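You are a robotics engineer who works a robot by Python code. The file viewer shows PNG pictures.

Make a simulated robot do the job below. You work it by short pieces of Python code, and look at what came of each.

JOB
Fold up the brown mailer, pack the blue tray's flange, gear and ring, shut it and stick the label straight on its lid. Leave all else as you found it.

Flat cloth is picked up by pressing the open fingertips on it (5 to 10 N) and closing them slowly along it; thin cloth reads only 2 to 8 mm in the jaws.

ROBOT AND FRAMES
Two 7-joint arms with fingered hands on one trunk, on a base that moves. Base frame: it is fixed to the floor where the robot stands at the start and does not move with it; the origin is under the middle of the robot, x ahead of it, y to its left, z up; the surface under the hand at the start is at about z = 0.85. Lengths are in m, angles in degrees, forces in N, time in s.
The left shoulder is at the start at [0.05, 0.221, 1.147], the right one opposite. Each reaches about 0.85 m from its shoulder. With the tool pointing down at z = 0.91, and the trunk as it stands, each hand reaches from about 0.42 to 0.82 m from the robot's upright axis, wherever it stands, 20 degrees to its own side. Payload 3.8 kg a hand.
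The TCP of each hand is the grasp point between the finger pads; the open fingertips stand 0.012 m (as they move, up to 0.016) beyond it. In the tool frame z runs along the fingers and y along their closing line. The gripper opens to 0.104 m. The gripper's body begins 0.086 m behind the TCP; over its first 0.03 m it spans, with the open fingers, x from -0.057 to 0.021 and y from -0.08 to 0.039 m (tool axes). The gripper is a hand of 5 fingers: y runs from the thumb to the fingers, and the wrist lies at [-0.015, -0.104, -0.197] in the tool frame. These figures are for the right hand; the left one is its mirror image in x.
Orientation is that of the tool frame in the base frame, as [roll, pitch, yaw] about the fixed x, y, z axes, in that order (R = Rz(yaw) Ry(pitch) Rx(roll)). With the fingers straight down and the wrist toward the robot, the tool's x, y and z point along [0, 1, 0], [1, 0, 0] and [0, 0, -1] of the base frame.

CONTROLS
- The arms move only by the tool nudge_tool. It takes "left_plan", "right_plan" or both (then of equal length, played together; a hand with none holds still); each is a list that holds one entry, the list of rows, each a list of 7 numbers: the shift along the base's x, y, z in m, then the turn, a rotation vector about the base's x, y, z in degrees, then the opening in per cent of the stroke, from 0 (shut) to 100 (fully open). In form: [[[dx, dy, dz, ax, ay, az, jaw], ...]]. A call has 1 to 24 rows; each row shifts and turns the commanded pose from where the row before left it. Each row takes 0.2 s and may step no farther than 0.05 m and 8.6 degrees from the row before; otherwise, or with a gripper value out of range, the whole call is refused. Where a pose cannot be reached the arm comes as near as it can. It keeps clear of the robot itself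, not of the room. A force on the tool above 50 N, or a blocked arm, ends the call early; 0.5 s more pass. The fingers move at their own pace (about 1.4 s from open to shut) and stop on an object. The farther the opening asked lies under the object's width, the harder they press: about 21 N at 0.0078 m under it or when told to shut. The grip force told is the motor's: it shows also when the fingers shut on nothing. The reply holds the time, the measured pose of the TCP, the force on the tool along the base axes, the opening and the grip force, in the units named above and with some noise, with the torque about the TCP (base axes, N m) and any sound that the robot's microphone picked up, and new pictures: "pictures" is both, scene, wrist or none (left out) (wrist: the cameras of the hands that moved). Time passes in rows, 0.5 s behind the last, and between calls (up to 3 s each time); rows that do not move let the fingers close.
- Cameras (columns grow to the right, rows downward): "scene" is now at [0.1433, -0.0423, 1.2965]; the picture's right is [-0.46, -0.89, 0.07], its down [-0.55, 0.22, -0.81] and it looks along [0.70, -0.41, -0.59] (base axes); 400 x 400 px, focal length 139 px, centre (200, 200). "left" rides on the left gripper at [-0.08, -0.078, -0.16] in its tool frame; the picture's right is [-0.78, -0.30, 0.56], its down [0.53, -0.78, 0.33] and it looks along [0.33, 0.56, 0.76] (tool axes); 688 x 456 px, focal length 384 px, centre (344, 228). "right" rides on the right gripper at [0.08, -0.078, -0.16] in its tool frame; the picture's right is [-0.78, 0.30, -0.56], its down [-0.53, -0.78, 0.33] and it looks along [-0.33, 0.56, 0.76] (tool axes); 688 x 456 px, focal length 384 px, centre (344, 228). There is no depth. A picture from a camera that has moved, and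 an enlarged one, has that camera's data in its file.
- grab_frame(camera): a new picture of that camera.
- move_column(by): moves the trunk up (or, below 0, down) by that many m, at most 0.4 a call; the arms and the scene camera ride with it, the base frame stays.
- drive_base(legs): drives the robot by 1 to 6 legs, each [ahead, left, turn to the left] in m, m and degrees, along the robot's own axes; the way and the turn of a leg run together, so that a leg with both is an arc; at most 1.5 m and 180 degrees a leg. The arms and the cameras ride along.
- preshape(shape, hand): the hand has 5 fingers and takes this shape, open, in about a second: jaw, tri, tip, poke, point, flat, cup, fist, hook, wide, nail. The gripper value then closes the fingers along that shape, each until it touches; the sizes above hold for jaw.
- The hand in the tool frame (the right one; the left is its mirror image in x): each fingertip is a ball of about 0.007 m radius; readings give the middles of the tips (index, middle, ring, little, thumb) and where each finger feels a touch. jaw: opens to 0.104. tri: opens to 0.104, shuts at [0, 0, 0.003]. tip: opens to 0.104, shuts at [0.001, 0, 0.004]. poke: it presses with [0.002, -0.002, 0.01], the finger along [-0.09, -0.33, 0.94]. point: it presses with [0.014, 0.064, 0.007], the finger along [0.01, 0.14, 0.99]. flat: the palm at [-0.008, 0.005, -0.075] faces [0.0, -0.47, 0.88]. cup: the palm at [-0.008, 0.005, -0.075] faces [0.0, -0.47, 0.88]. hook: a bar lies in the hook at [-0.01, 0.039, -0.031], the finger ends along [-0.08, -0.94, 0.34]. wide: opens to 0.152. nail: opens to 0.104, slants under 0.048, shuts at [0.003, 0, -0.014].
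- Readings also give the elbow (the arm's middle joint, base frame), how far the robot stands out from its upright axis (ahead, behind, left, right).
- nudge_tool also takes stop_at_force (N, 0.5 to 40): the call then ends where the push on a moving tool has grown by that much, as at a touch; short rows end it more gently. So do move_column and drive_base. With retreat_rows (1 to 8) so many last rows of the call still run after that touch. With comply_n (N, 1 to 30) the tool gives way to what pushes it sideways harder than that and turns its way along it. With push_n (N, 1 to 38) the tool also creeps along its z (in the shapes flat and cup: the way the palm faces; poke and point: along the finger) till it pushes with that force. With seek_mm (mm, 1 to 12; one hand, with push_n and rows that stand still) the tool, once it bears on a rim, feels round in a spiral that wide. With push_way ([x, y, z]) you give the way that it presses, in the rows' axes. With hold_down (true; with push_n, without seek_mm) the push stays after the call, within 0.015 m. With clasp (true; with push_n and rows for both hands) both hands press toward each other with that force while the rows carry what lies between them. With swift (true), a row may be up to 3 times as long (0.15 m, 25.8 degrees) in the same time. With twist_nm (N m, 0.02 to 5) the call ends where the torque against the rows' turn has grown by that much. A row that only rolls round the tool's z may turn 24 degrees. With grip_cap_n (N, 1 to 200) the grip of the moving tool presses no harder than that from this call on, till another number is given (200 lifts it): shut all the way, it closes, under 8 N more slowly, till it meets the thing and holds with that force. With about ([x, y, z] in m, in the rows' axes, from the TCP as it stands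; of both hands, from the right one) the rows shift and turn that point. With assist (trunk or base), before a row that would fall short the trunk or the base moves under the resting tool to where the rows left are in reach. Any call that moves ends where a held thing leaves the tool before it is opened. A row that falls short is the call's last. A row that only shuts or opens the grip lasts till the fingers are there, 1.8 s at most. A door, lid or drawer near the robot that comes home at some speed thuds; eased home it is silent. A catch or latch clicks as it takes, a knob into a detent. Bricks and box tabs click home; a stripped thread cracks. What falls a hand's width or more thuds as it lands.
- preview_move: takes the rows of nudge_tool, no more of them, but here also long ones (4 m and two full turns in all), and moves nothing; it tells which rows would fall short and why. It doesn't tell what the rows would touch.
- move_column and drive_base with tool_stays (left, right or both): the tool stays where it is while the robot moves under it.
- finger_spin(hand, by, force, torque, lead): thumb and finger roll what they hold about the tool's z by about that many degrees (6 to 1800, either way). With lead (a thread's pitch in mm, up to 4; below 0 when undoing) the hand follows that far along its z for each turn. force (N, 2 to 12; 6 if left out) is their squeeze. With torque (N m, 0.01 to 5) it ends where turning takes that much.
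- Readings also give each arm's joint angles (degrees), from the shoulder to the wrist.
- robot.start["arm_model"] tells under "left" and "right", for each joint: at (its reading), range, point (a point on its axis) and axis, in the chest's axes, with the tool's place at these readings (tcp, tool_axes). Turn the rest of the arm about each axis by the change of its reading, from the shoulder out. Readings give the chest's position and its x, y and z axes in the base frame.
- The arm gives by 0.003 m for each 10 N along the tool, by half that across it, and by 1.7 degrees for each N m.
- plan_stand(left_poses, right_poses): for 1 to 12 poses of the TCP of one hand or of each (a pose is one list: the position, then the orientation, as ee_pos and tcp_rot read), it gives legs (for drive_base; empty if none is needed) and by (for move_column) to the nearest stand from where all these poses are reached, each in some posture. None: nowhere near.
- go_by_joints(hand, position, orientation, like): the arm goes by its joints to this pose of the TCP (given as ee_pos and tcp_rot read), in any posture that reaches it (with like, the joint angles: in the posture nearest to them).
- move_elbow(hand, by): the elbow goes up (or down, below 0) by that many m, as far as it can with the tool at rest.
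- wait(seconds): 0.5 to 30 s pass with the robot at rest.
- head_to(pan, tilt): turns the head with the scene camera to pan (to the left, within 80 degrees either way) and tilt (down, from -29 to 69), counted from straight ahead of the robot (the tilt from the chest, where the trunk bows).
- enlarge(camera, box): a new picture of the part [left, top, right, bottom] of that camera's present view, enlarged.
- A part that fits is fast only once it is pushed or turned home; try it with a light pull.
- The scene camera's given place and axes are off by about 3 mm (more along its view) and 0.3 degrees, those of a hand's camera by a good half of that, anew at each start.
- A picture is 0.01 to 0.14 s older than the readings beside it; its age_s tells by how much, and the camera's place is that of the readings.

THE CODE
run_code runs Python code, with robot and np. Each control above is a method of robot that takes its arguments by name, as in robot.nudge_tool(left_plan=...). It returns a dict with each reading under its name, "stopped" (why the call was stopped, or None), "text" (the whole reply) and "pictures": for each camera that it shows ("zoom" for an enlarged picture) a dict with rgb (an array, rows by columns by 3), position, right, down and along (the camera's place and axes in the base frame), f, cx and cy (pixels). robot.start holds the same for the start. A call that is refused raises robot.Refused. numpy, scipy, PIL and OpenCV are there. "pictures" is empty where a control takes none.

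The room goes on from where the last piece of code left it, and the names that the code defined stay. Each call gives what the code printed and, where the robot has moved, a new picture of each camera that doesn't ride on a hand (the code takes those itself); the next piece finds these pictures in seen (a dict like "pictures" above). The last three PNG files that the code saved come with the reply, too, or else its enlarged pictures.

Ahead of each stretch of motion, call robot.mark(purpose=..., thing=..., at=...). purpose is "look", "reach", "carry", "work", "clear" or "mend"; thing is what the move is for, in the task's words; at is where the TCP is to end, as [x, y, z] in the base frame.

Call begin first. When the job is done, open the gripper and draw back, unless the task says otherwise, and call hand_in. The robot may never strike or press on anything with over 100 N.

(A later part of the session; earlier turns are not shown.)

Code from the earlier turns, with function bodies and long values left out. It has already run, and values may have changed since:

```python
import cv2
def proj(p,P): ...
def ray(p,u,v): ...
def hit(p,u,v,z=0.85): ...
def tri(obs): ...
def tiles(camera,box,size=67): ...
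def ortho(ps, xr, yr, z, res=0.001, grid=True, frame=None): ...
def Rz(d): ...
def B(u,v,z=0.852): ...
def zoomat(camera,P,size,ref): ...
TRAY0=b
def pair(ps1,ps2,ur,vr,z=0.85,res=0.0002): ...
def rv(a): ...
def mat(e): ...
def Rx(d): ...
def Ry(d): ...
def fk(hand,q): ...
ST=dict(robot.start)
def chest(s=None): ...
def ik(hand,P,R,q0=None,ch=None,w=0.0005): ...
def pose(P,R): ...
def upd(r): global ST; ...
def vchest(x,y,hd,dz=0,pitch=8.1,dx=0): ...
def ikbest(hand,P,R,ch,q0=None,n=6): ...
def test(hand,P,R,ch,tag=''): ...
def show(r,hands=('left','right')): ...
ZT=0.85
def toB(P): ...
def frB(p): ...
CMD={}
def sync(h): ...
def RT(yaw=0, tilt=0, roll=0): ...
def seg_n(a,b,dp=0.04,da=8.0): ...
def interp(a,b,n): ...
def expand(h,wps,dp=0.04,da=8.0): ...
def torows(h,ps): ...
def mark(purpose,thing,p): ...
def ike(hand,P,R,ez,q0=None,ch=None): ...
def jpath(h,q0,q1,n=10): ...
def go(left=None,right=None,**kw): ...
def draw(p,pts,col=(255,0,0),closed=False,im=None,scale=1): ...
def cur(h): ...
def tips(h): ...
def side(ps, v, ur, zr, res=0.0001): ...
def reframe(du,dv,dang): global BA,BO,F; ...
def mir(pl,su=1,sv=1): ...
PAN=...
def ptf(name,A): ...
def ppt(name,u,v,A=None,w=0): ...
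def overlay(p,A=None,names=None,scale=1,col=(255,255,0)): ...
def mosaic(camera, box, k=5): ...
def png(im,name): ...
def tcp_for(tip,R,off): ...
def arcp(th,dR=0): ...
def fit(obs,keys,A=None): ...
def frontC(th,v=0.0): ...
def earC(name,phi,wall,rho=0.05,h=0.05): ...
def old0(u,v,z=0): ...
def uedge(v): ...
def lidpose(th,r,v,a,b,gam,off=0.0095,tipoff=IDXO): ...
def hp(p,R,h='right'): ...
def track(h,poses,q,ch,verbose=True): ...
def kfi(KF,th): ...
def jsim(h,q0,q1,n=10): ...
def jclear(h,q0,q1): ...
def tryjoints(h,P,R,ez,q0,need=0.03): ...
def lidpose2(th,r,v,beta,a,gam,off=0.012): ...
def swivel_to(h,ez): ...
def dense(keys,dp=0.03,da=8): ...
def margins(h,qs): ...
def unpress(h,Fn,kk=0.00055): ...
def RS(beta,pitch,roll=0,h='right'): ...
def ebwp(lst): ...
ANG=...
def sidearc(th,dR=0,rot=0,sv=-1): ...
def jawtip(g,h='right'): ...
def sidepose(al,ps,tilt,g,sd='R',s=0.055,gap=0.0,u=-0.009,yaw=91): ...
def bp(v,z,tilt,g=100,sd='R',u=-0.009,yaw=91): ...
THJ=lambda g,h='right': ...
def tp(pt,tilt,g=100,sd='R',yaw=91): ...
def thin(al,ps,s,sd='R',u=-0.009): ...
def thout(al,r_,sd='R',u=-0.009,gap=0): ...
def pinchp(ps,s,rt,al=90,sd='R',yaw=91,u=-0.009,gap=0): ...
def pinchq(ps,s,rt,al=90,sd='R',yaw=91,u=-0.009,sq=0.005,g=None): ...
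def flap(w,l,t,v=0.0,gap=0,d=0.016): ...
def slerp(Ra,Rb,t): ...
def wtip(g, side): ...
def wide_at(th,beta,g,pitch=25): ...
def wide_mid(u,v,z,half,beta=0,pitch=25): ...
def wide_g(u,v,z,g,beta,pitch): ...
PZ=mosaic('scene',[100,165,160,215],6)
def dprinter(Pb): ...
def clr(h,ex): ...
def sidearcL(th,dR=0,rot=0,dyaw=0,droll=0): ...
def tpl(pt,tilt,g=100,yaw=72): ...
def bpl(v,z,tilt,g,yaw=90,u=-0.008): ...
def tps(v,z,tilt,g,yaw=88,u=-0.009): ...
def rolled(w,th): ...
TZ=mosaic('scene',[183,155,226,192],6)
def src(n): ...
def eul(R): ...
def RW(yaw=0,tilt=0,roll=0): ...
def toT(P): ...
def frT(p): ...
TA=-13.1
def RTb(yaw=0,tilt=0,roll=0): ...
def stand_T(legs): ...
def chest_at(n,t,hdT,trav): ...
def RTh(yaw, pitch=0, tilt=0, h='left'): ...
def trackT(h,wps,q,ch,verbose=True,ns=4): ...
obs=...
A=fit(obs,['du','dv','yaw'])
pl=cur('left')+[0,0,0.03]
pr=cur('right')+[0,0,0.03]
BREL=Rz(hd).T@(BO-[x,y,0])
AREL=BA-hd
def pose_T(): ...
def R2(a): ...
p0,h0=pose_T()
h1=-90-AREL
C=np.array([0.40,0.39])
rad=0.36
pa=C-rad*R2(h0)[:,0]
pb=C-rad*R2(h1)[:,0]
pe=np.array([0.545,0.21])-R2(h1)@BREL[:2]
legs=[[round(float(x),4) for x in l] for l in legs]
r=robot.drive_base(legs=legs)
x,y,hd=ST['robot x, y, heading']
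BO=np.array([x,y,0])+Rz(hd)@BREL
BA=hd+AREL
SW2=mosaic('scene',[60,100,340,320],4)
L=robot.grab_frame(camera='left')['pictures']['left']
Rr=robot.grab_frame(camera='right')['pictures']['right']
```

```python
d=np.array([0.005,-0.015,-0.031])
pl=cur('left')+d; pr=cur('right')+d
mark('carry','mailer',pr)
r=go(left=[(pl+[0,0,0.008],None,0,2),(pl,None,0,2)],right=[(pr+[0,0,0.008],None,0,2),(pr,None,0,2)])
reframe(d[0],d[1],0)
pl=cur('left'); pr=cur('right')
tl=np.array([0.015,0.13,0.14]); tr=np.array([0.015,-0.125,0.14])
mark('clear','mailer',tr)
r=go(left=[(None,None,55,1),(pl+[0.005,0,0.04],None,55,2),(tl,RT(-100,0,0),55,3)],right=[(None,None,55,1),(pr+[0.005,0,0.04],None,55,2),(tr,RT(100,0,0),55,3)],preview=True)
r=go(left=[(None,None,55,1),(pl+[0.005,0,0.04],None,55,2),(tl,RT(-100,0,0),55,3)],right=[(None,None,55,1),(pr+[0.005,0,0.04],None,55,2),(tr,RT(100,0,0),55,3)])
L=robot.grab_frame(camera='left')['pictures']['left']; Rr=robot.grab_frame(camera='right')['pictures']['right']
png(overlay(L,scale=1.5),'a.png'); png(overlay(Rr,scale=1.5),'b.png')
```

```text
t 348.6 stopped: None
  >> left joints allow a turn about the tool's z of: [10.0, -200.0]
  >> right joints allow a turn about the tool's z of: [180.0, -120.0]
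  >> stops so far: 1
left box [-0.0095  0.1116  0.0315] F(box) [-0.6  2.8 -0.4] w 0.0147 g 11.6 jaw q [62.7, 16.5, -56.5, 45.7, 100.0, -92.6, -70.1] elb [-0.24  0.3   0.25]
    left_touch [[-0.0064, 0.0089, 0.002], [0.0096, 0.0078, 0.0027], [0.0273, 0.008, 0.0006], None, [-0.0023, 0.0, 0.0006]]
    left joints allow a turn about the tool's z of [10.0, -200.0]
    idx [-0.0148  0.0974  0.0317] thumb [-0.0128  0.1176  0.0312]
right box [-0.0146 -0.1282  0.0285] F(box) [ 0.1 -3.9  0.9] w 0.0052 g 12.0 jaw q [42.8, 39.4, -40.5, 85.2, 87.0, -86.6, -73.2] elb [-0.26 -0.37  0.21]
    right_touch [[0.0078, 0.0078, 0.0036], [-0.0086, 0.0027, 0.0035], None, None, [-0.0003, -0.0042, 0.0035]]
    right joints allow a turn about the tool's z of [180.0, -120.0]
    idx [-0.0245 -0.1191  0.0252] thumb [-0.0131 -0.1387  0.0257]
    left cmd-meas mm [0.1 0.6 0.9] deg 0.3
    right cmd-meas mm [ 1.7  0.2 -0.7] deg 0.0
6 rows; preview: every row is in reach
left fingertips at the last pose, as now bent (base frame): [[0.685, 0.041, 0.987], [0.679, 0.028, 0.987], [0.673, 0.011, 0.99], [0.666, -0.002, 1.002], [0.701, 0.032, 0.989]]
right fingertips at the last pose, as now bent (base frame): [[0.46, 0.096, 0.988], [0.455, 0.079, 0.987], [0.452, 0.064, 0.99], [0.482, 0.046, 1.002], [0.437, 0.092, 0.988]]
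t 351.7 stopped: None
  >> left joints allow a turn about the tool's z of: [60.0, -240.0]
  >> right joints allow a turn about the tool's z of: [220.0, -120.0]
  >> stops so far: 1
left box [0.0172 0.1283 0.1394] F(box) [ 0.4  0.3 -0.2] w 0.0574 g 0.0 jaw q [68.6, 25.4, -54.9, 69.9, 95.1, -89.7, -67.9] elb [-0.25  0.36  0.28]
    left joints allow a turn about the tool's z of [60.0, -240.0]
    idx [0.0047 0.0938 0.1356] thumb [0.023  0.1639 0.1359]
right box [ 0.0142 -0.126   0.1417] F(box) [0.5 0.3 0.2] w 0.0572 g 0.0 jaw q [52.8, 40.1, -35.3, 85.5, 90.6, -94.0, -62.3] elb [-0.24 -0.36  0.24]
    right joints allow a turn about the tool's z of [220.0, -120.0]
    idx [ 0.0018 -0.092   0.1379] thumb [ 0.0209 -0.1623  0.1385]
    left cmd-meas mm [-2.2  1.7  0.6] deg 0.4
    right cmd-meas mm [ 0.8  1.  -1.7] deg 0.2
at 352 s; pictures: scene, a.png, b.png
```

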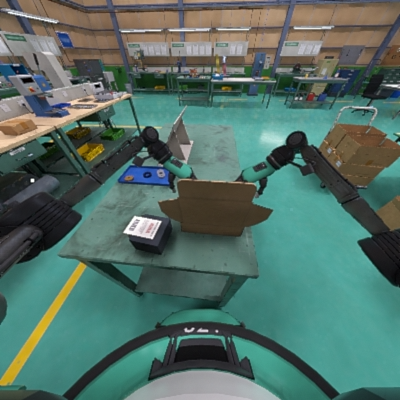

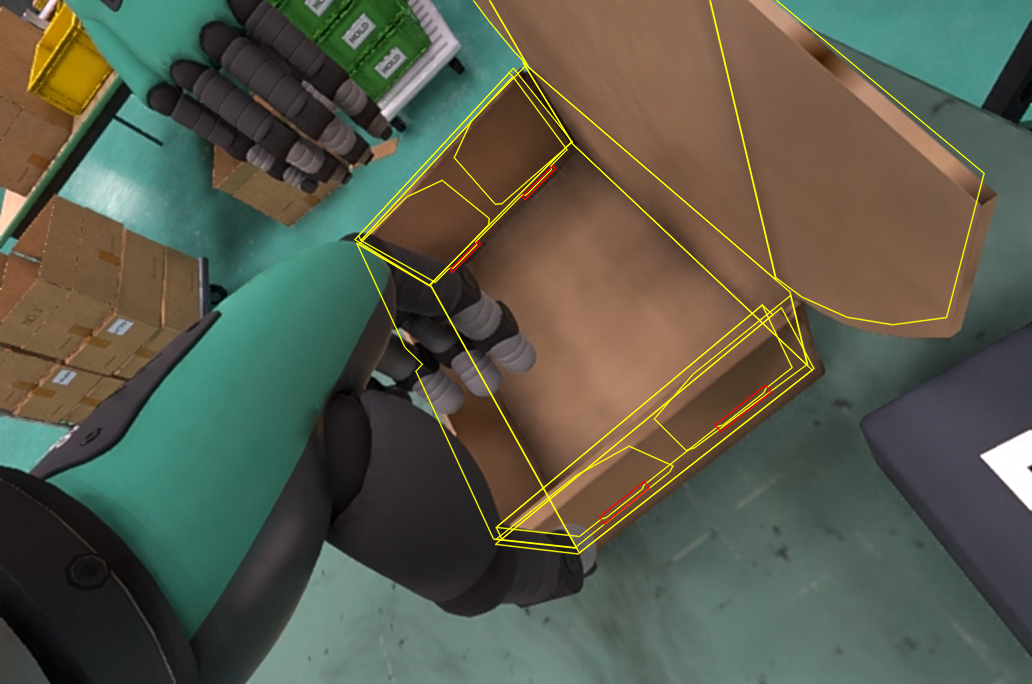

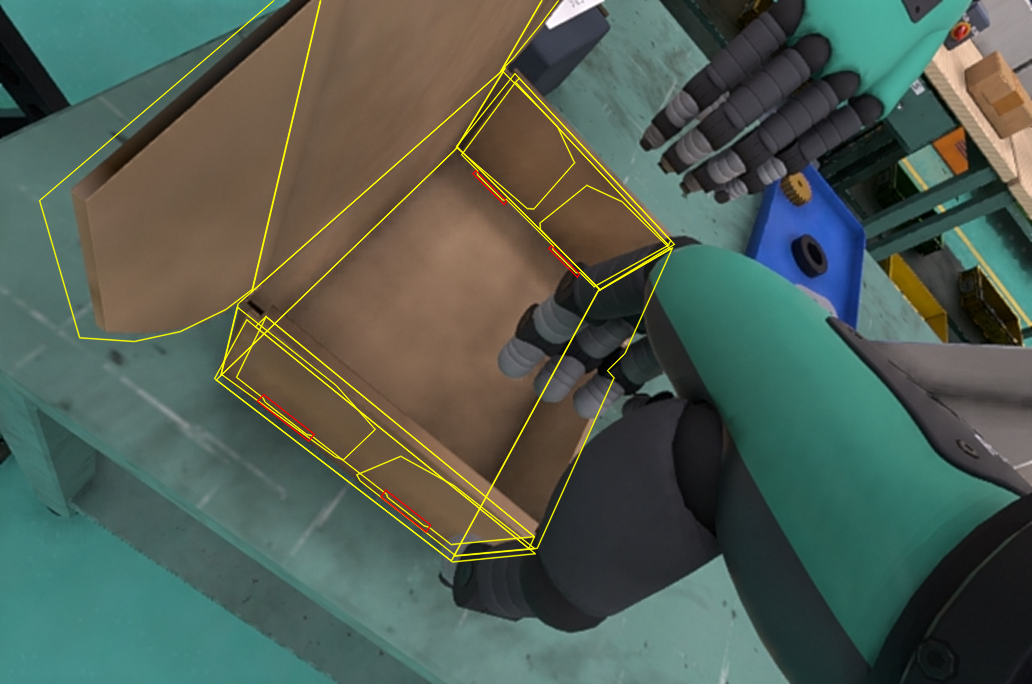

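```python
obs=[('base',-0.077,0.121,L,824/1.5,372/1.5),('base',-0.077,-0.121,Rr,219/1.5,377/1.5),('base',0.077,-0.121,Rr,455/1.5,560/1.5),('back',-0.155,-0.118,L,527/1.5,68/1.5),('back',-0.155,0.118,Rr,512/1.5,66/1.5)]
A=fit(obs,['du','dv','yaw'])
reframe(A['du'],A['dv'],A['yaw']); print('box T',toT(frB([0,0,0])).round(3),BA-TA)
zl=zoomat('left',frB([0,-0.113,0.02]),150,L); zr=zoomat('right',frB([0,0.113,0.02]),150,Rr)
def gam(p,g=0.55): return (255*(np.asarray(p['rgb'])/255.)**g).astype('uint8')
png(gam(zl),'a.png'); png(gam(zr),'b.png')
```

```text
{'du': -0.0003, 'dv': 0.0034, 'yaw': 0.2022} rms 2.34
box T [0.544 0.204 0.   ] -89.71341921429212
at 352 s; pictures: a.png, b.png
```

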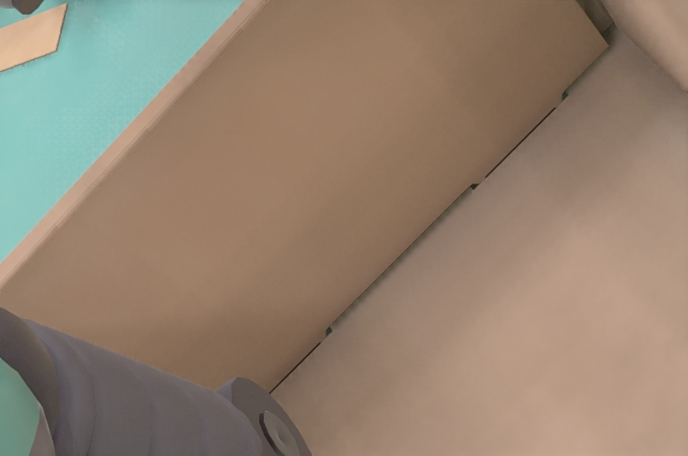

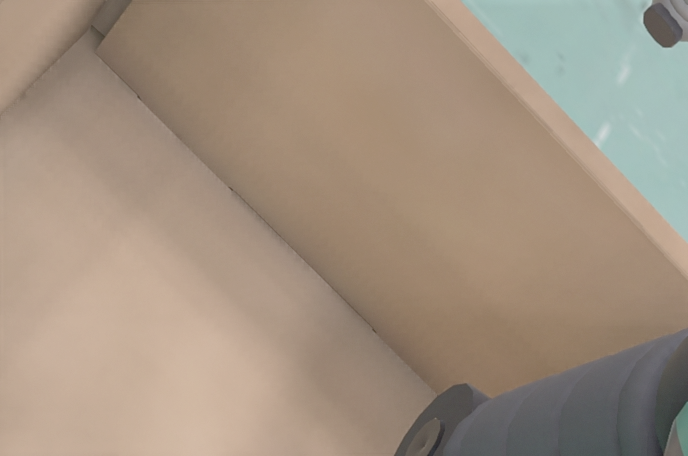

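```python
S=robot.grab_frame(camera='scene')['pictures']['scene']
print(proj(S,frT([0.95,-0.07,0.02])),proj(S,frT([0.8,0.32,0.07])))
T2=mosaic('scene',[112,145,178,211],6); P2=mosaic('scene',[115,200,181,266],6)
png(cv2.resize(T2['rgb'],None,fx=3,fy=3,interpolation=cv2.INTER_CUBIC),'a.png'); png(cv2.resize(P2['rgb'],None,fx=3,fy=3,interpolation=cv2.INTER_CUBIC),'b.png')
FT=(np.zeros(3),Rz(TA))
o=[ortho([p],(0.78,1.12),(-0.2,0.03),0.868,0.0006,0.05,frame=FT) for p in (TZ,TRAY0,T2)]
png(np.hstack(o),'c.png')
```

```text
[146.57801572 174.87279936] [143.52371045 226.99482028]
at 352 s; pictures: a.png, b.png, c.png
```

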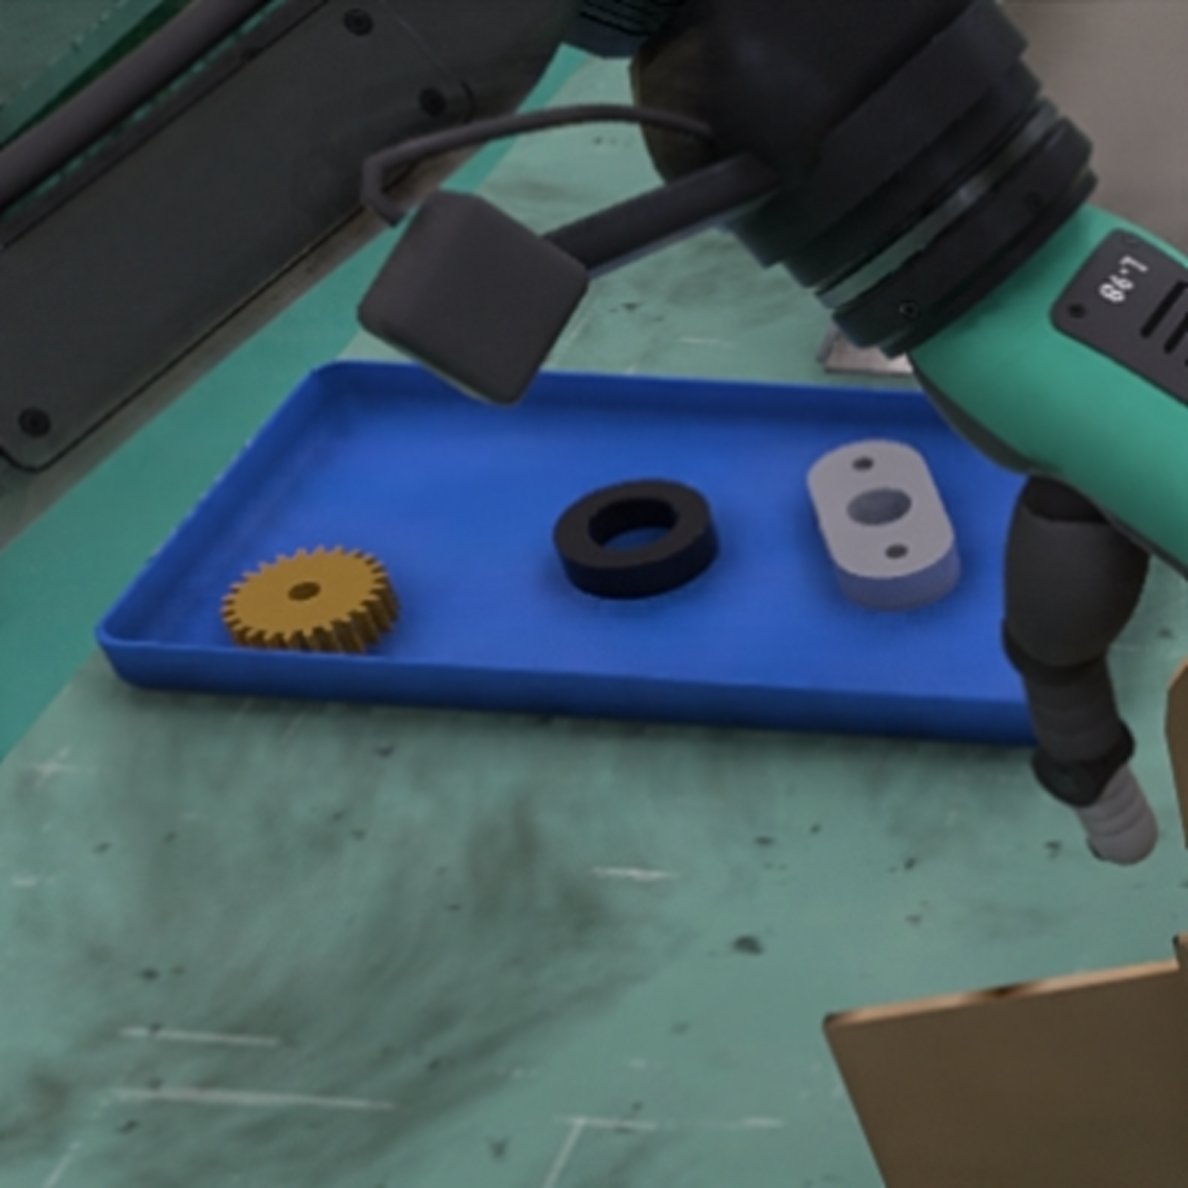

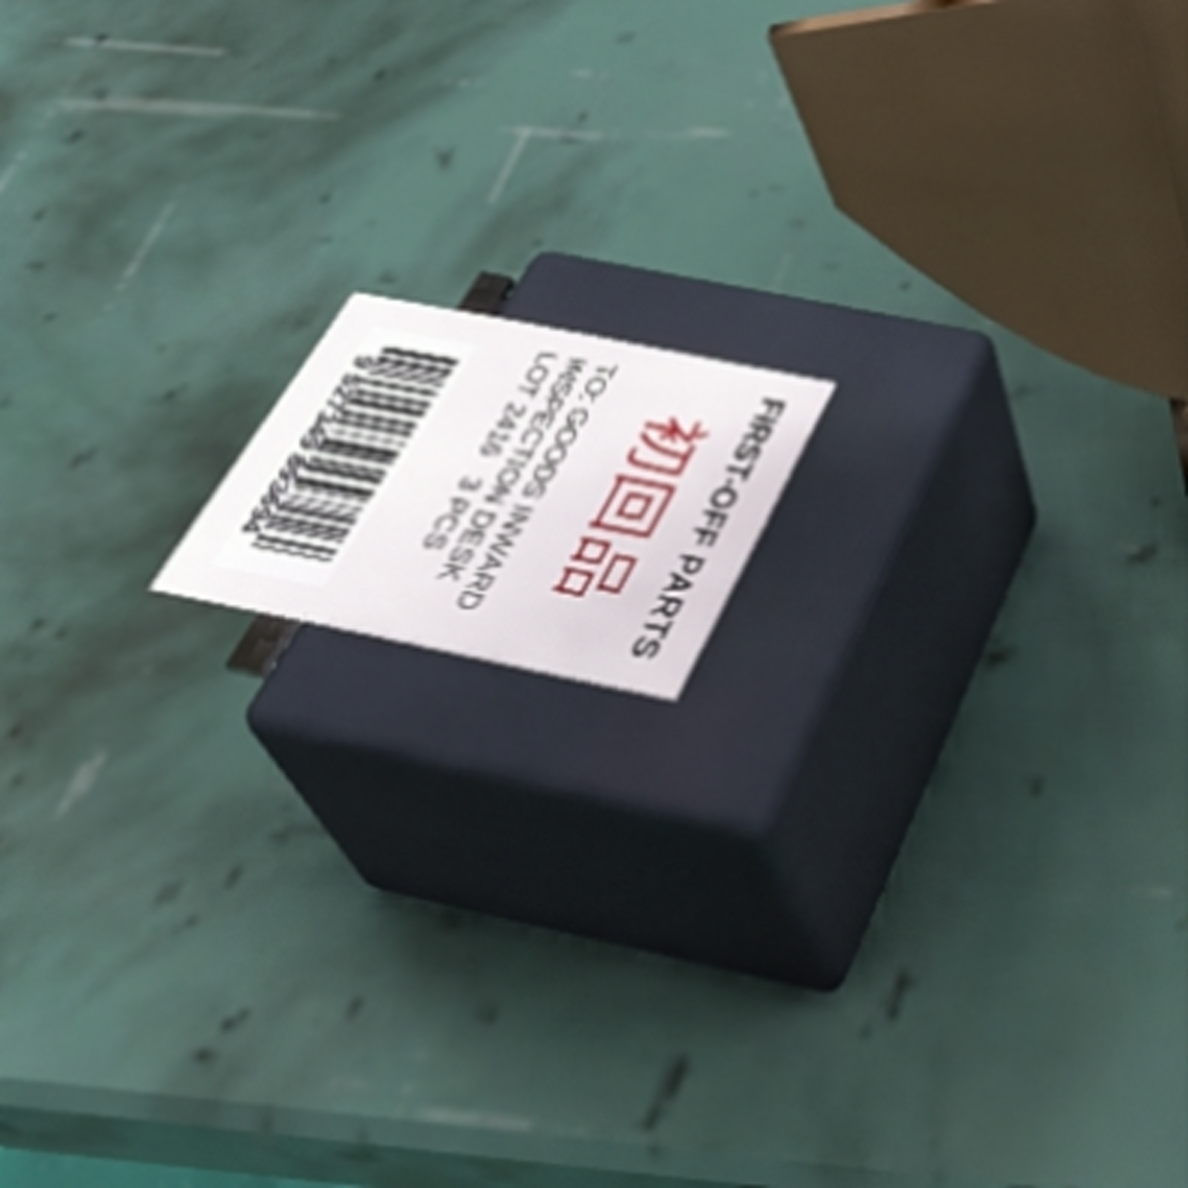

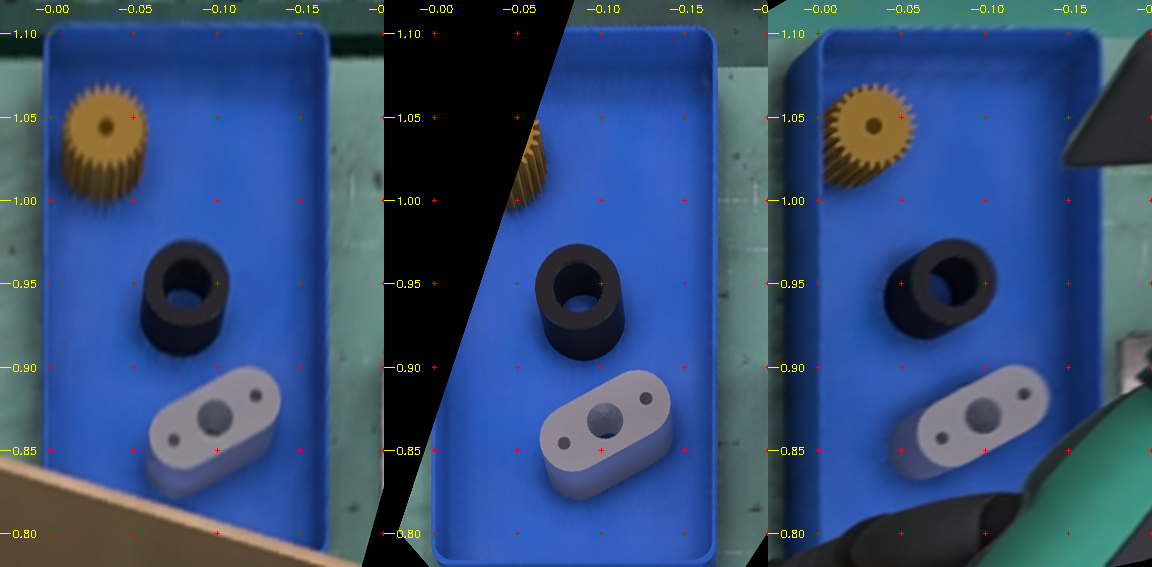

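```python
G=tri([(TZ,291/4.5,211/4.5),(T2,304/3,590/3)]); Rg=tri([(TZ,538/4.5,401/4.5),(T2,633/3,523/3),(TRAY0,592/1.5,162/1.5)]); Fl=tri([(TZ,669/4.5,595/4.5),(T2,879/3,506/3),(TRAY0,496/1.5,301/1.5)])
F1=tri([(TZ,569/4.5,640/4.5),(T2,896/3,551/3),(TRAY0,407/1.5,249/1.5)]); F2=tri([(TZ,765/4.5,551/4.5),(T2,862/3,463/3),(TRAY0,581/1.5,353/1.5)])
for nm,x in (('gear',G),('ring',Rg),('fl',Fl),('f1',F1),('f2',F2)): print(nm,toT(x[0]).round(4),np.round(x[1],4))
d=toT(F2[0])-toT(F1[0]); print(np.degrees(np.arctan2(d[1],d[0])))
LC=[]
for a,b in (((303,462),(679,701)),((594,459),(836,383)),((715,205),(356,293)),((455,208),(148,589))):
    x=tri([(PZ,a[0]/3,a[1]/3),(P2,b[0]/3,b[1]/3)]); LC.append(toT(x[0])); print('label',toT(x[0]).round(4),np.round(x[1],4))
LC=np.array(LC); print(np.linalg.norm(LC-np.roll(LC,1,0),axis=1))
for a,b in (((189,540),(765,835)),((645,538),(990,337)),((755,279),(540,254)),((345,284),(247,713)),((724,258),(484,274)),((385,261),(225,665))):
    x=tri([(PZ,a[0]/3,a[1]/3),(P2,b[0]/3,b[1]/3)]); print('printer',toT(x[0]).round(4),np.round(x[1],4))
robot.mark(purpose='reach',thing='flange',at=[round(float(x),3) for x in frT([0.87,-0.1,0.018])])
r=robot.preshape(shape='tri',hand='left'); show(r,['left']); print(ST['left_fingertips']); CMD['left'][2]=100
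L=robot.grab_frame(camera='left')['pictures']['left']; Rr=robot.grab_frame(camera='right')['pictures']['right']
png(np.vstack([L['rgb'],Rr['rgb']]),'a.png')
```

```text
gear [ 1.0445 -0.0332  0.0183] [0.0003 0.0003]
ring [ 0.953  -0.0838  0.0154] [0.0016 0.0006 0.0014]
fl [ 0.8716 -0.1005  0.0162] [0.0013 0.0007 0.0012]
f1 [ 0.8584 -0.0758  0.016 ] [0.0015 0.0008 0.0014]
f2 [ 0.8853 -0.1253  0.016 ] [0.0015 0.0008 0.0014]
-61.45077346074368
label [0.7466 0.3673 0.0754] [0.0001 0.0001]
label [0.7381 0.2915 0.075 ] [0.0004 0.0004]
label [0.8509 0.2781 0.0747] [0.0002 0.0002]
label [0.8602 0.3541 0.0749] [0.0005 0.0005]
[0.11441882 0.07627394 0.11363104 0.07655546]
printer [0.7229 0.3905 0.072 ] [0.0001 0.0001]
printer [0.7091 0.2742 0.0716] [0.0008 0.0008]
printer [0.8157 0.262  0.0725] [0.0004 0.0004]
printer [0.8287 0.3777 0.0737] [0.0008 0.0008]
printer [0.824  0.2711 0.0752] [0.0008 0.0008]
printer [0.8373 0.3686 0.0744] [0.0007 0.0007]
t 352.6 stopped: None
  >> stops so far: 1
left box [0.0175 0.1247 0.1393] F(box) [-0.2  0.1 -0.2] w 0.0991 g 0.0 tri q [68.6, 25.4, -54.8, 69.8, 95.1, -89.7, -67.9] elb [-0.25  0.36  0.28]
    idx [-0.0013  0.0694  0.1369] thumb [0.0288 0.1827 0.1374]
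[[-0.0086, 0.0578, 0.0027], [0.0084, 0.0595, 0.004], [0.0244, -0.0069, -0.0517], [0.0366, -0.0094, -0.0576], [0.0007, -0.0591, 0.0017]]
at 353 s; pictures: scene, a.png
```

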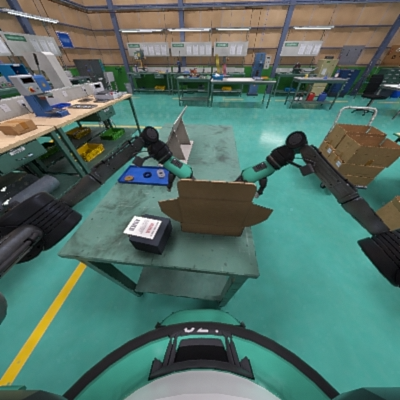

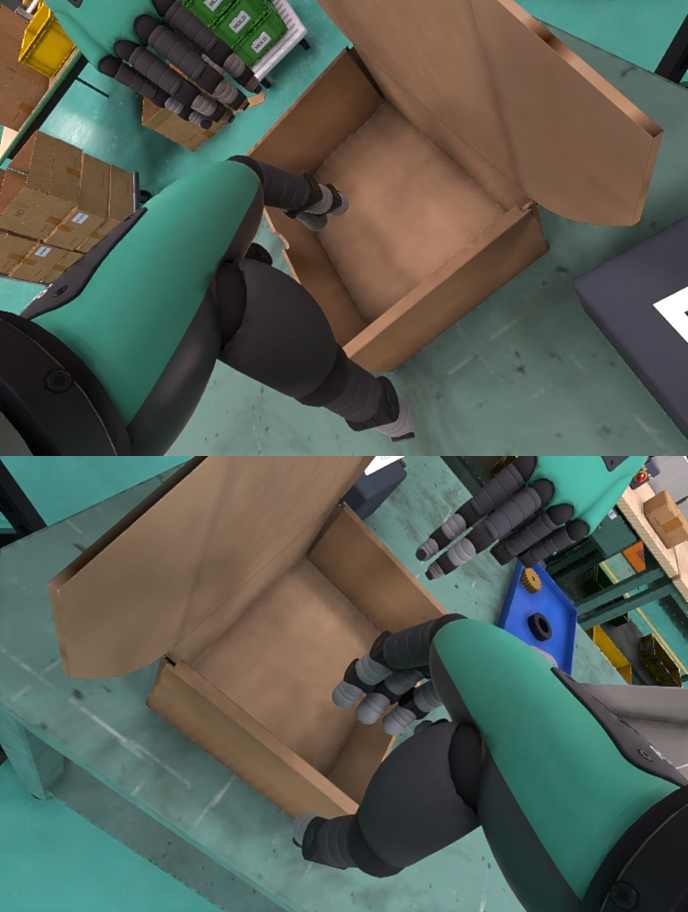

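```python
def TB(p): return toB(frT(p))
def markT(purpose,thing,p): robot.mark(purpose=purpose,thing=thing,at=[round(float(x),3) for x in frT(p)])
PF=np.array([0.8708,-0.1005,0.0175]); PG=np.array([1.0445,-0.0332,0.018]); PR=np.array([0.951,-0.0835,0.0175])
markT('reach','flange',PF)
wl=[(TB([0.78,0.135,0.2]),RTh(-168),58,7)]
wr=[([0.01,-0.2,0.22],RT(80),55,3),([-0.02,-0.28,0.31],RT(48),55,4)]
r=go(left=wl,right=wr,preview=True)
trackT('left',[(toT(CMD['left'][0]),CMD['left'][1]),([0.78,0.135,0.2],RTh(-168))],np.array(ST['left_joint angles']),chest())
r=go(left=wl,right=wr)
p0,h0=pose_T(); pe=np.array([0.75,0.70]); h1=-125
def arcleg(p0,h0,pe,h1):
    th=np.radians(h1-h0); d=R2(h0).T@(np.array(pe)-p0)
    M=np.eye(2) if abs(th)<1e-4 else np.array([[np.sin(th),-(1-np.cos(th))],[1-np.cos(th),np.sin(th)]])/th
    v=np.linalg.solve(M,d); return [round(float(v[0]),4),round(float(v[1]),4),round(float(h1-h0),2)]
leg=arcleg(p0,h0,pe,h1); print(leg)
r=robot.drive_base(legs=[leg],tool_stays='left'); show(r); print(pose_T(),ST['stands out']); sync('left'); sync('right')
print(toT(CMD['left'][0]),toT(CMD['right'][0]))
```

```text
7 rows; preview: every row is in reach
left fingertips at the last pose, as now bent (base frame): [[0.732, -0.036, 1.047], [0.731, -0.053, 1.046], [0.797, -0.072, 1.101], [0.798, -0.084, 1.108], [0.849, -0.048, 1.048]]
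right fingertips at the last pose, as now bent (base frame): [[0.333, 0.132, 1.157], [0.319, 0.123, 1.157], [0.306, 0.113, 1.161], [0.293, 0.106, 1.171], [0.287, 0.188, 1.158]]
0 [0.671 0.189 0.14 ] [ 68.  26. -55.  71.  95. -89. -67.] 0.0 0.0 sh [0.77 0.69 0.38] elb [0.9  0.45 0.28] wr [0.77 0.16 0.34]
1 [0.78  0.135 0.2  ] [ 75.  32. -50.  61.  94. -89. -60.] 0.0 0.0 sh [0.77 0.69 0.38] elb [0.93 0.46 0.32] wr [0.89 0.14 0.4 ]
t 354.7 stopped: None
  >> left joints allow a turn about the tool's z of: [30.0, -200.0]
  >> right joints allow a turn about the tool's z of: [90.0, -110.0]
  >> stops so far: 1
left box [0.0708 0.2367 0.2013] F(box) [-0.2 -0.3  0.6] w 0.0605 g 0.0 tri q [74.8, 31.9, -48.9, 61.0, 93.2, -89.8, -60.2] elb [-0.25  0.39  0.31]
    left joints allow a turn about the tool's z of [30.0, -200.0]
    idx [0.0709 0.1992 0.1972] thumb [0.0637 0.2736 0.1984]
right box [-0.0209 -0.278   0.3125] F(box) [ 0.7 -0.2  0.5] w 0.0561 g 0.1 jaw q [46.4, 71.9, -12.7, 106.7, 96.2, -87.9, -15.2] elb [-0.33 -0.48  0.33]
    right joints allow a turn about the tool's z of [90.0, -110.0]
    idx [-0.0018 -0.2473  0.3087] thumb [-0.0445 -0.3043  0.3092]
    left cmd-meas mm [-0.2 -1.  -1.3] deg 0.2
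    right cmd-meas mm [ 0.9 -2.  -2.5] deg 0.3
[-0.0531, 0.1983, -40.8]
t 361.3 stopped: None
  >> stops so far: 1
left box [0.0712 0.2346 0.2013] F(box) [0.8 0.9 0.1] w 0.0605 g 0.0 tri q [45.2, 88.8, -37.6, 108.4, 106.7, -60.4, -27.9] elb [-0.15  0.59  0.38]
    idx [0.0709 0.1972 0.1972] thumb [0.0644 0.2716 0.1984]
right box [-0.3248 -0.3174  0.3117] F(box) [0.  0.8 0.5] w 0.0561 g 0.0 jaw q [46.9, 71.8, -12.8, 106.6, 96.2, -88.3, -15.2] elb [-0.69 -0.26  0.33]
    idx [-0.2903 -0.3067  0.3079] thumb [-0.3598 -0.3218  0.3084]
(array([0.74790062, 0.70003026]), -125.4) [0.517, 0.339, 0.574, 0.568]
[0.77889974 0.13443724 0.2013    ] [0.22484871 0.52769501 0.3117    ]
at 361 s; pictures: scene
```

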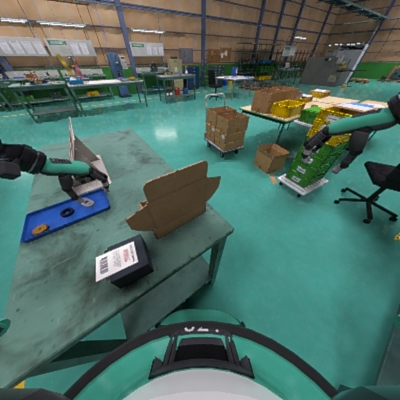

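```python
r=robot.move_column(by=-0.068); show(r,['left']); sync('left'); sync('right'); print(ST['chest position'],toT(CMD['left'][0]))
RF=RTh(-151.5)
o=trackT('left',[(toT(CMD['left'][0]),CMD['left'][1]),(PF+[0,0,0.06],RF),(PF,RF)],np.array(ST['left_joint angles']),chest())
w=[(TB(PF+[-0.01,0.04,0.075]),RF,56,5),(TB(PF+[0,0,0.045]),RF,56,2)]
r=go(left=w+[(TB(PF),RF,56)],preview=True)
if 'every row is in reach' in r['text']:
    r=go(left=w)
    L=robot.grab_frame(camera='left')['pictures']['left']
    im=np.ascontiguousarray(cv2.resize(np.asarray(L['rgb']).astype('uint8'),None,fx=1.5,fy=1.5,interpolation=cv2.INTER_CUBIC))
    for P in (PF,PG,PR,toT(F1[0]),toT(F2[0])):
        uv=proj(L,frT(P))*1.5; cv2.drawMarker(im,(int(uv[0]),int(uv[1])),(255,0,0),cv2.MARKER_CROSS,12,1)
    png(im,'a.png'); png(ortho([L],(0.78,1.12),(-0.2,0.03),0.867,0.0004,0.05,frame=FT),'b.png')
```

```text
t 362.7 stopped: None
  >> stops so far: 1
left box [0.0718 0.2349 0.1348] F(box) [ 0.  -0.2 -1.4] w 0.0605 g 0.1 tri q [38.4, 95.8, -29.7, 112.2, 112.2, -56.1, -29.4] elb [-0.15  0.59  0.34]
    idx [0.0715 0.1974 0.1306] thumb [0.065  0.2719 0.132 ]
[0.8845, 0.507, 1.1623] [0.77913312 0.13387552 0.1348    ]
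0 [0.779 0.134 0.135] [ 38.  96. -30. 112. 112. -56. -29.] 0.0 0.0 sh [0.9  0.53 0.31] elb [1.13 0.35 0.33] wr [0.88 0.14 0.33]
1 [ 0.871 -0.1    0.078] [ 71.  57. -37.  40.  87. -74. -54.] 0.0001 0.0 sh [0.9  0.53 0.31] elb [1.   0.26 0.25] wr [ 0.97 -0.06  0.27]
2 [ 0.871 -0.1    0.018] [ 66.  54. -37.  35.  89. -69. -59.] 0.0 0.0 sh [0.9  0.53 0.31] elb [0.99 0.26 0.23] wr [ 0.97 -0.06  0.21]
10 rows; preview: every row is in reach
left fingertips at the last pose, as now bent (base frame): [[0.787, -0.297, 0.862], [0.792, -0.314, 0.862], [0.838, -0.317, 0.921], [0.842, -0.328, 0.928], [0.862, -0.285, 0.863]]
t 364.9 stopped: None
  >> left joints allow a turn about the tool's z of: [10.0, -140.0]
  >> stops so far: 1
left box [0.3044 0.3243 0.0603] F(box) [-0.   0.5 -0.6] w 0.0578 g 0.1 tri q [67.0, 55.4, -31.6, 39.6, 84.2, -74.0, -55.4] elb [-0.06  0.45  0.24]
    left joints allow a turn about the tool's z of [10.0, -140.0]
    idx [0.3147 0.2889 0.056 ] thumb [0.287  0.3568 0.0575]
    left cmd-meas mm [2.2 1.1 2.2] deg 0.2
at 365 s; pictures: scene, a.png, b.png
```

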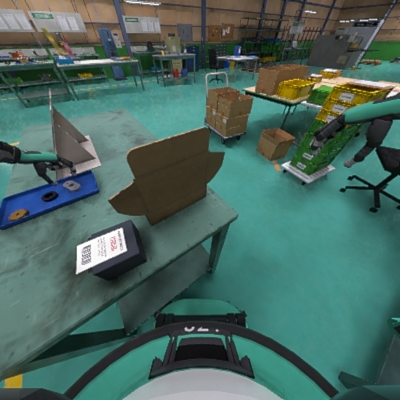

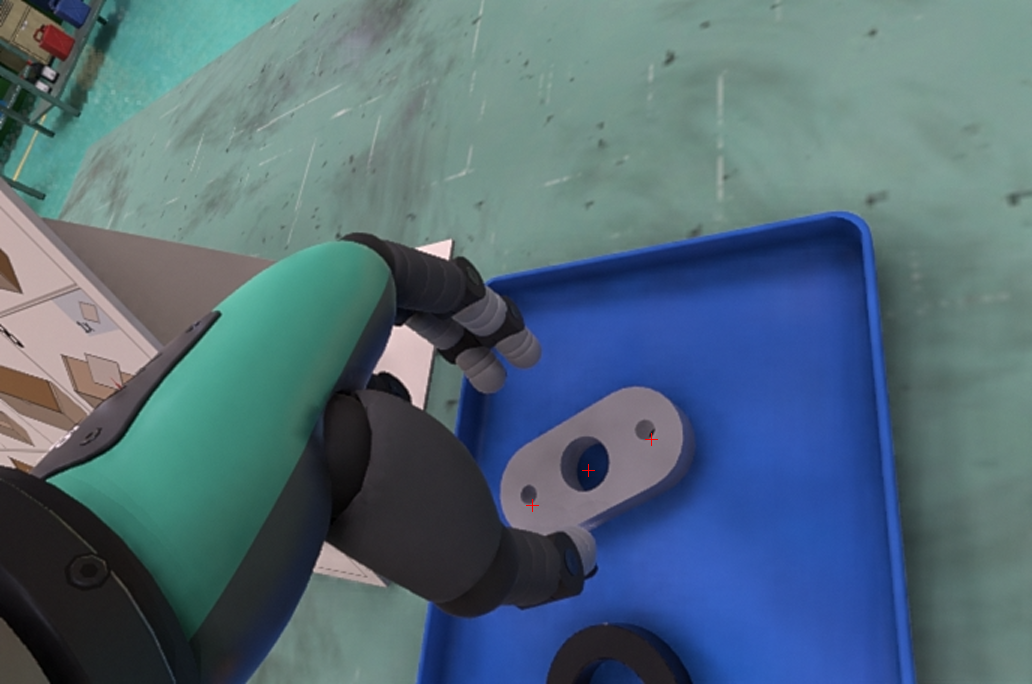

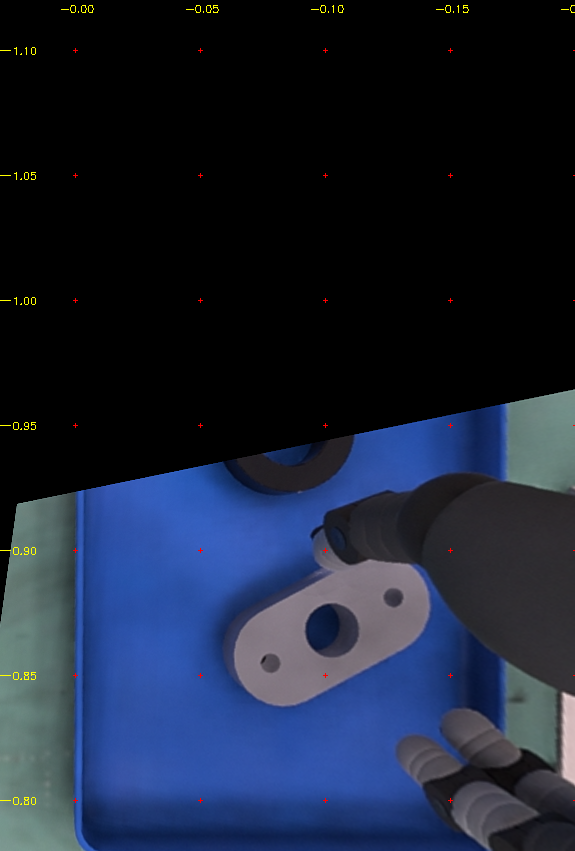

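```python
PF=np.array([0.869,-0.102,0.0168])
markT('reach','flange',PF)
r=go(left=[(TB(PF+[0,0,0.012]),RF,56,2),(TB(PF),RF,56,2),(None,None,0,1)],grip_cap_n=10)
print(toT(ST['left_ee_pos']))
markT('carry','flange',toT(frB([0.0,-0.045,0.016])))
r=go(left=[(TB(PF+[-0.003,0.01,0.03]),RF,0,2),(TB(PF+[-0.04,0.06,0.09]),RTh(-160),0,2)])
L=robot.grab_frame(camera='left')['pictures']['left']; png(cv2.resize(np.asarray(L['rgb']).astype('uint8'),None,fx=1.5,fy=1.5,interpolation=cv2.INTER_CUBIC),'a.png')
```

```text
t 367.1 stopped: None
  >> left joints allow a turn about the tool's z of: [0.0, -130.0]
  >> stops so far: 1
left box [0.3085 0.3228 0.0165] F(box) [ 0.3 -0.5  1.3] w 0.0352 g 5.8 tri q [65.5, 51.9, -31.0, 33.7, 84.1, -70.3, -60.2] elb [-0.06  0.44  0.23]
    left_touch [[-0.0106, 0.0208, 0.009], [0.0095, 0.0174, 0.0042], None, None, [-0.0006, -0.0221, 0.0026]]
    left joints allow a turn about the tool's z of [0.0, -130.0]
    idx [0.3114 0.2984 0.0114] thumb [0.294  0.3488 0.0131]
    left cmd-meas mm [-0.4  0.8  0.3] deg 0.2
[ 0.86819995 -0.10238584  0.0165    ]
t 368.6 stopped: None
  >> left joints allow a turn about the tool's z of: [30.0, -170.0]
  >> stops so far: 1
left box [0.2473 0.2836 0.1042] F(box) [ 0.3 -0.5 -2.7] w 0.0351 g 10.0 tri q [58.0, 64.0, -29.5, 64.9, 90.9, -77.2, -45.7] elb [-0.08  0.5   0.24]
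    left_touch [[-0.0087, 0.0188, 0.0039], [0.0096, 0.0185, 0.0039], None, None, [0.0007, -0.0218, 0.0033]]
    left joints allow a turn about the tool's z of [30.0, -170.0]
    idx [0.2472 0.2585 0.1001] thumb [0.2379 0.3087 0.1012]
    left cmd-meas mm [0.6 0.2 2.6] deg 0.2
at 369 s; pictures: scene, a.png
```

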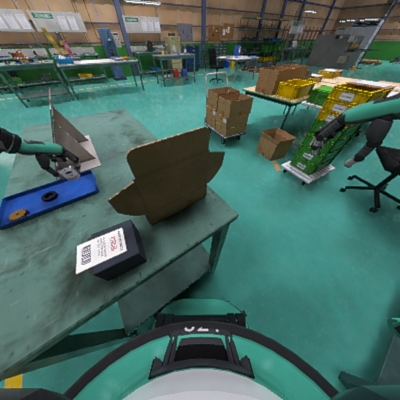

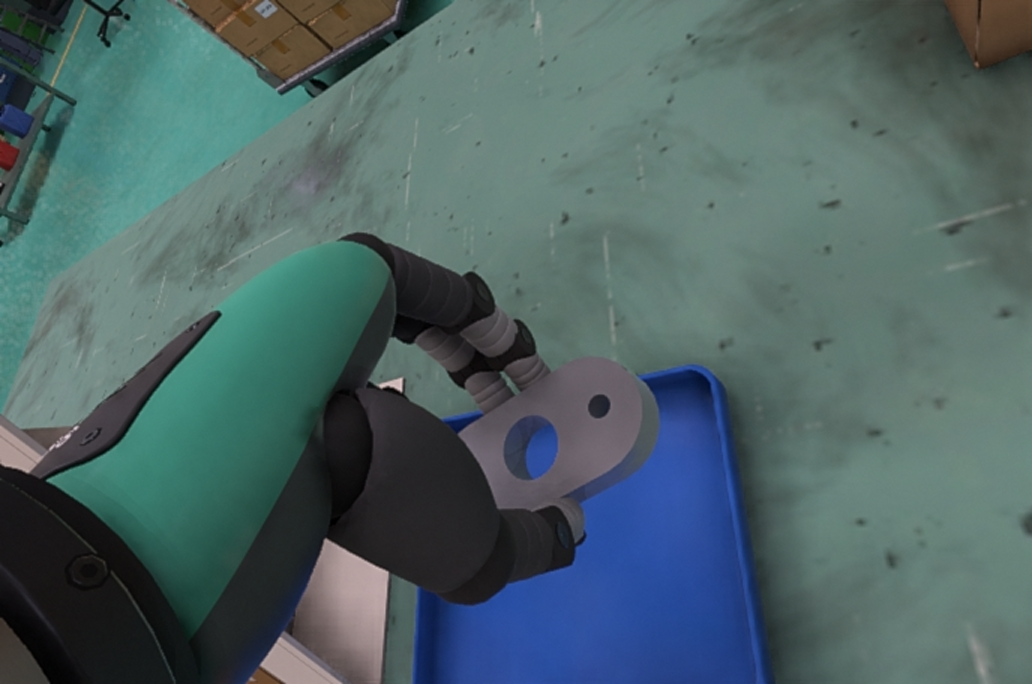

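```python
def lidpts(A=None):
    A=A or ANG; out=[]
    for k in('lid','tuck','wingL','wingR'):
        P=np.array(PAN[k][3]); 
        import matplotlib.path as mp
        us=np.arange(P[:,0].min(),P[:,0].max()+.001,0.008); vs=np.linspace(P[:,1].min(),P[:,1].max(),max(3,int(np.ptp(P[:,1])/0.008)))
        g=np.array([(u,v) for u in us for v in vs]); g=g[mp.Path(P).contains_points(g,radius=0.002)|mp.Path(P).contains_points(g,radius=-0.002)]
        R,t=ptf(k,A); out.append(np.c_[np.vstack([g,P]),np.zeros(len(g)+len(P))]@R.T+t)
    return np.vstack(out)
try: LP=lidpts()
except Exception as e:
    print(e)
    def lidpts(A=None,names=('lid','tuck','wingL','wingR')):
        A=A or ANG; out=[]
        for k in names:
            P=np.array(PAN[k][3]); g=np.array([(u,v) for u in np.arange(P[:,0].min(),P[:,0].max()+.001,0.006) for v in np.arange(P[:,1].min(),P[:,1].max()+.001,0.006)])
            g=g[[cv2.pointPolygonTest((P*1000).astype('float32'),(float(u*1000),float(v*1000)),True)>-0.5 for u,v in g]]
            R,t=ptf(k,A); out.append(np.c_[np.vstack([g,P]),np.zeros(len(g)+len(P))]@R.T+t)
        return np.vstack(out)
    LP=lidpts()
def segd(P,a,b):
    d=b-a; t=np.clip((P-a)@d/(d@d),0,1); return np.linalg.norm(P-a-t[:,None]*d,axis=1).min()
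PRN=np.array([TB([n,t,0.075]) for n in np.linspace(0.71,0.86,9) for t in np.linspace(0.265,0.39,8)])
def check(h,wps,LPs=None,q=None,ch=None,verbose=True):
    LPs=LP if LPs is None else LPs; q=np.array(ST[h+'_joint angles']) if q is None else q; ch=ch or chest(); res=[]; qs=[]
    for P,R,j in expand(h,wps):
        q,e,a,pts=ik(h,P,R,q,ch,w=0.003); qs.append(q); B=np.array([toB(x) for x in pts]); camp=toB(P+R@np.array([-0.08 if h=='left' else 0.08,-0.078,-0.16]))
        res.append([e,segd(LPs,B[1],B[3])-0.068,segd(LPs,B[3],B[5])-0.05,np.linalg.norm(LPs-camp,axis=1).min()-0.03,min(segd(PRN,B[1],B[3])-0.068,segd(PRN,B[3],B[5])-0.05),B[3][2]])
    res=np.array(res)
    if verbose: print(h,'ikerr',res[:,0].max().round(4),'upper/fore/cam-lid',res[:,1:4].min(0).round(3),'printer',res[:,4].min().round(3),'elbow z',res[:,5].min().round(3),'margins',margins(h,qs),'q end',q.round(0))
    return res,qs
DF=np.array([0.003,-0.047,0.015]); RD1=RT(-116)
w1=[([0.11,0.09,0.125],RT(-100),0,6),(DF+[0.008,0.012,0.112],RD1,0,4),(DF+[0,0,0.085],RD1,0,1)]
w2=[(DF+[0,0,0.012],RD1,0,3),(DF,RD1,0,2)]
check('left',w1+w2)
r=go(left=w1+w2,preview=True)
```

```text
No module named 'matplotlib'
left ikerr 0.0 upper/fore/cam-lid [0.087 0.038 0.03 ] printer 0.024 elbow z 0.164 margins [100.  53.  98.  59.  72.  29. 125.] q end [ 61.  30. -49.  80.  82. -75. -47.]
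16 rows; preview: every row is in reach
left fingertips at the last pose, as now bent (base frame): [[0.517, 0.105, 0.859], [0.506, 0.091, 0.859], [0.518, 0.061, 0.928], [0.511, 0.051, 0.933], [0.55, 0.067, 0.86]]
at 369 s; pictures: scene
```

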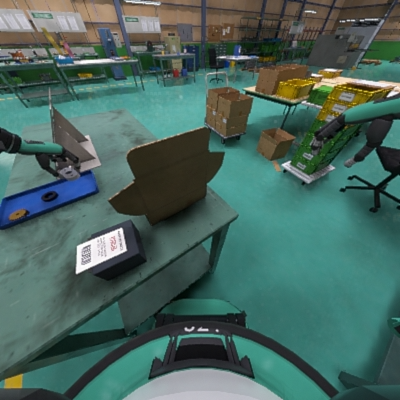

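```python
r=go(left=w1); check('left',w2); print(toT(ST['left_elbow']))
L=robot.grab_frame(camera='left')['pictures']['left']; png(overlay(L,scale=1.5),'a.png')
SM=mosaic('scene',[0,120,240,300],4); png(SM['rgb'],'b.png')
```

```text
t 371.3 stopped: None
  >> left joints allow a turn about the tool's z of: [70.0, -220.0]
  >> stops so far: 1
left box [ 0.0023 -0.0474  0.097 ] F(box) [ 0.9 -0.2 -3.3] w 0.0335 g 10.1 tri q [66.7, 30.1, -45.7, 82.7, 83.3, -83.2, -41.1] elb [-0.06  0.33  0.19]
    left_touch [[-0.0092, 0.0176, 0.0045], [0.008, 0.0182, 0.0036], None, None, [-0.0013, -0.0218, 0.0029]]
    left joints allow a turn about the tool's z of [70.0, -220.0]
    idx [-0.0157 -0.0649  0.0929] thumb [ 0.0132 -0.023   0.0939]
    left cmd-meas mm [0.7 0.4 3. ] deg 0.1
left ikerr 0.0 upper/fore/cam-lid [0.087 0.035 0.03 ] printer 0.021 elbow z 0.162 margins [105.  53.  99.  62.  81.  33. 125.] q end [ 60.  30. -48.  79.  81. -76. -47.]
[0.87286606 0.26626554 0.1914    ]
at 371 s; pictures: scene, a.png, b.png
```

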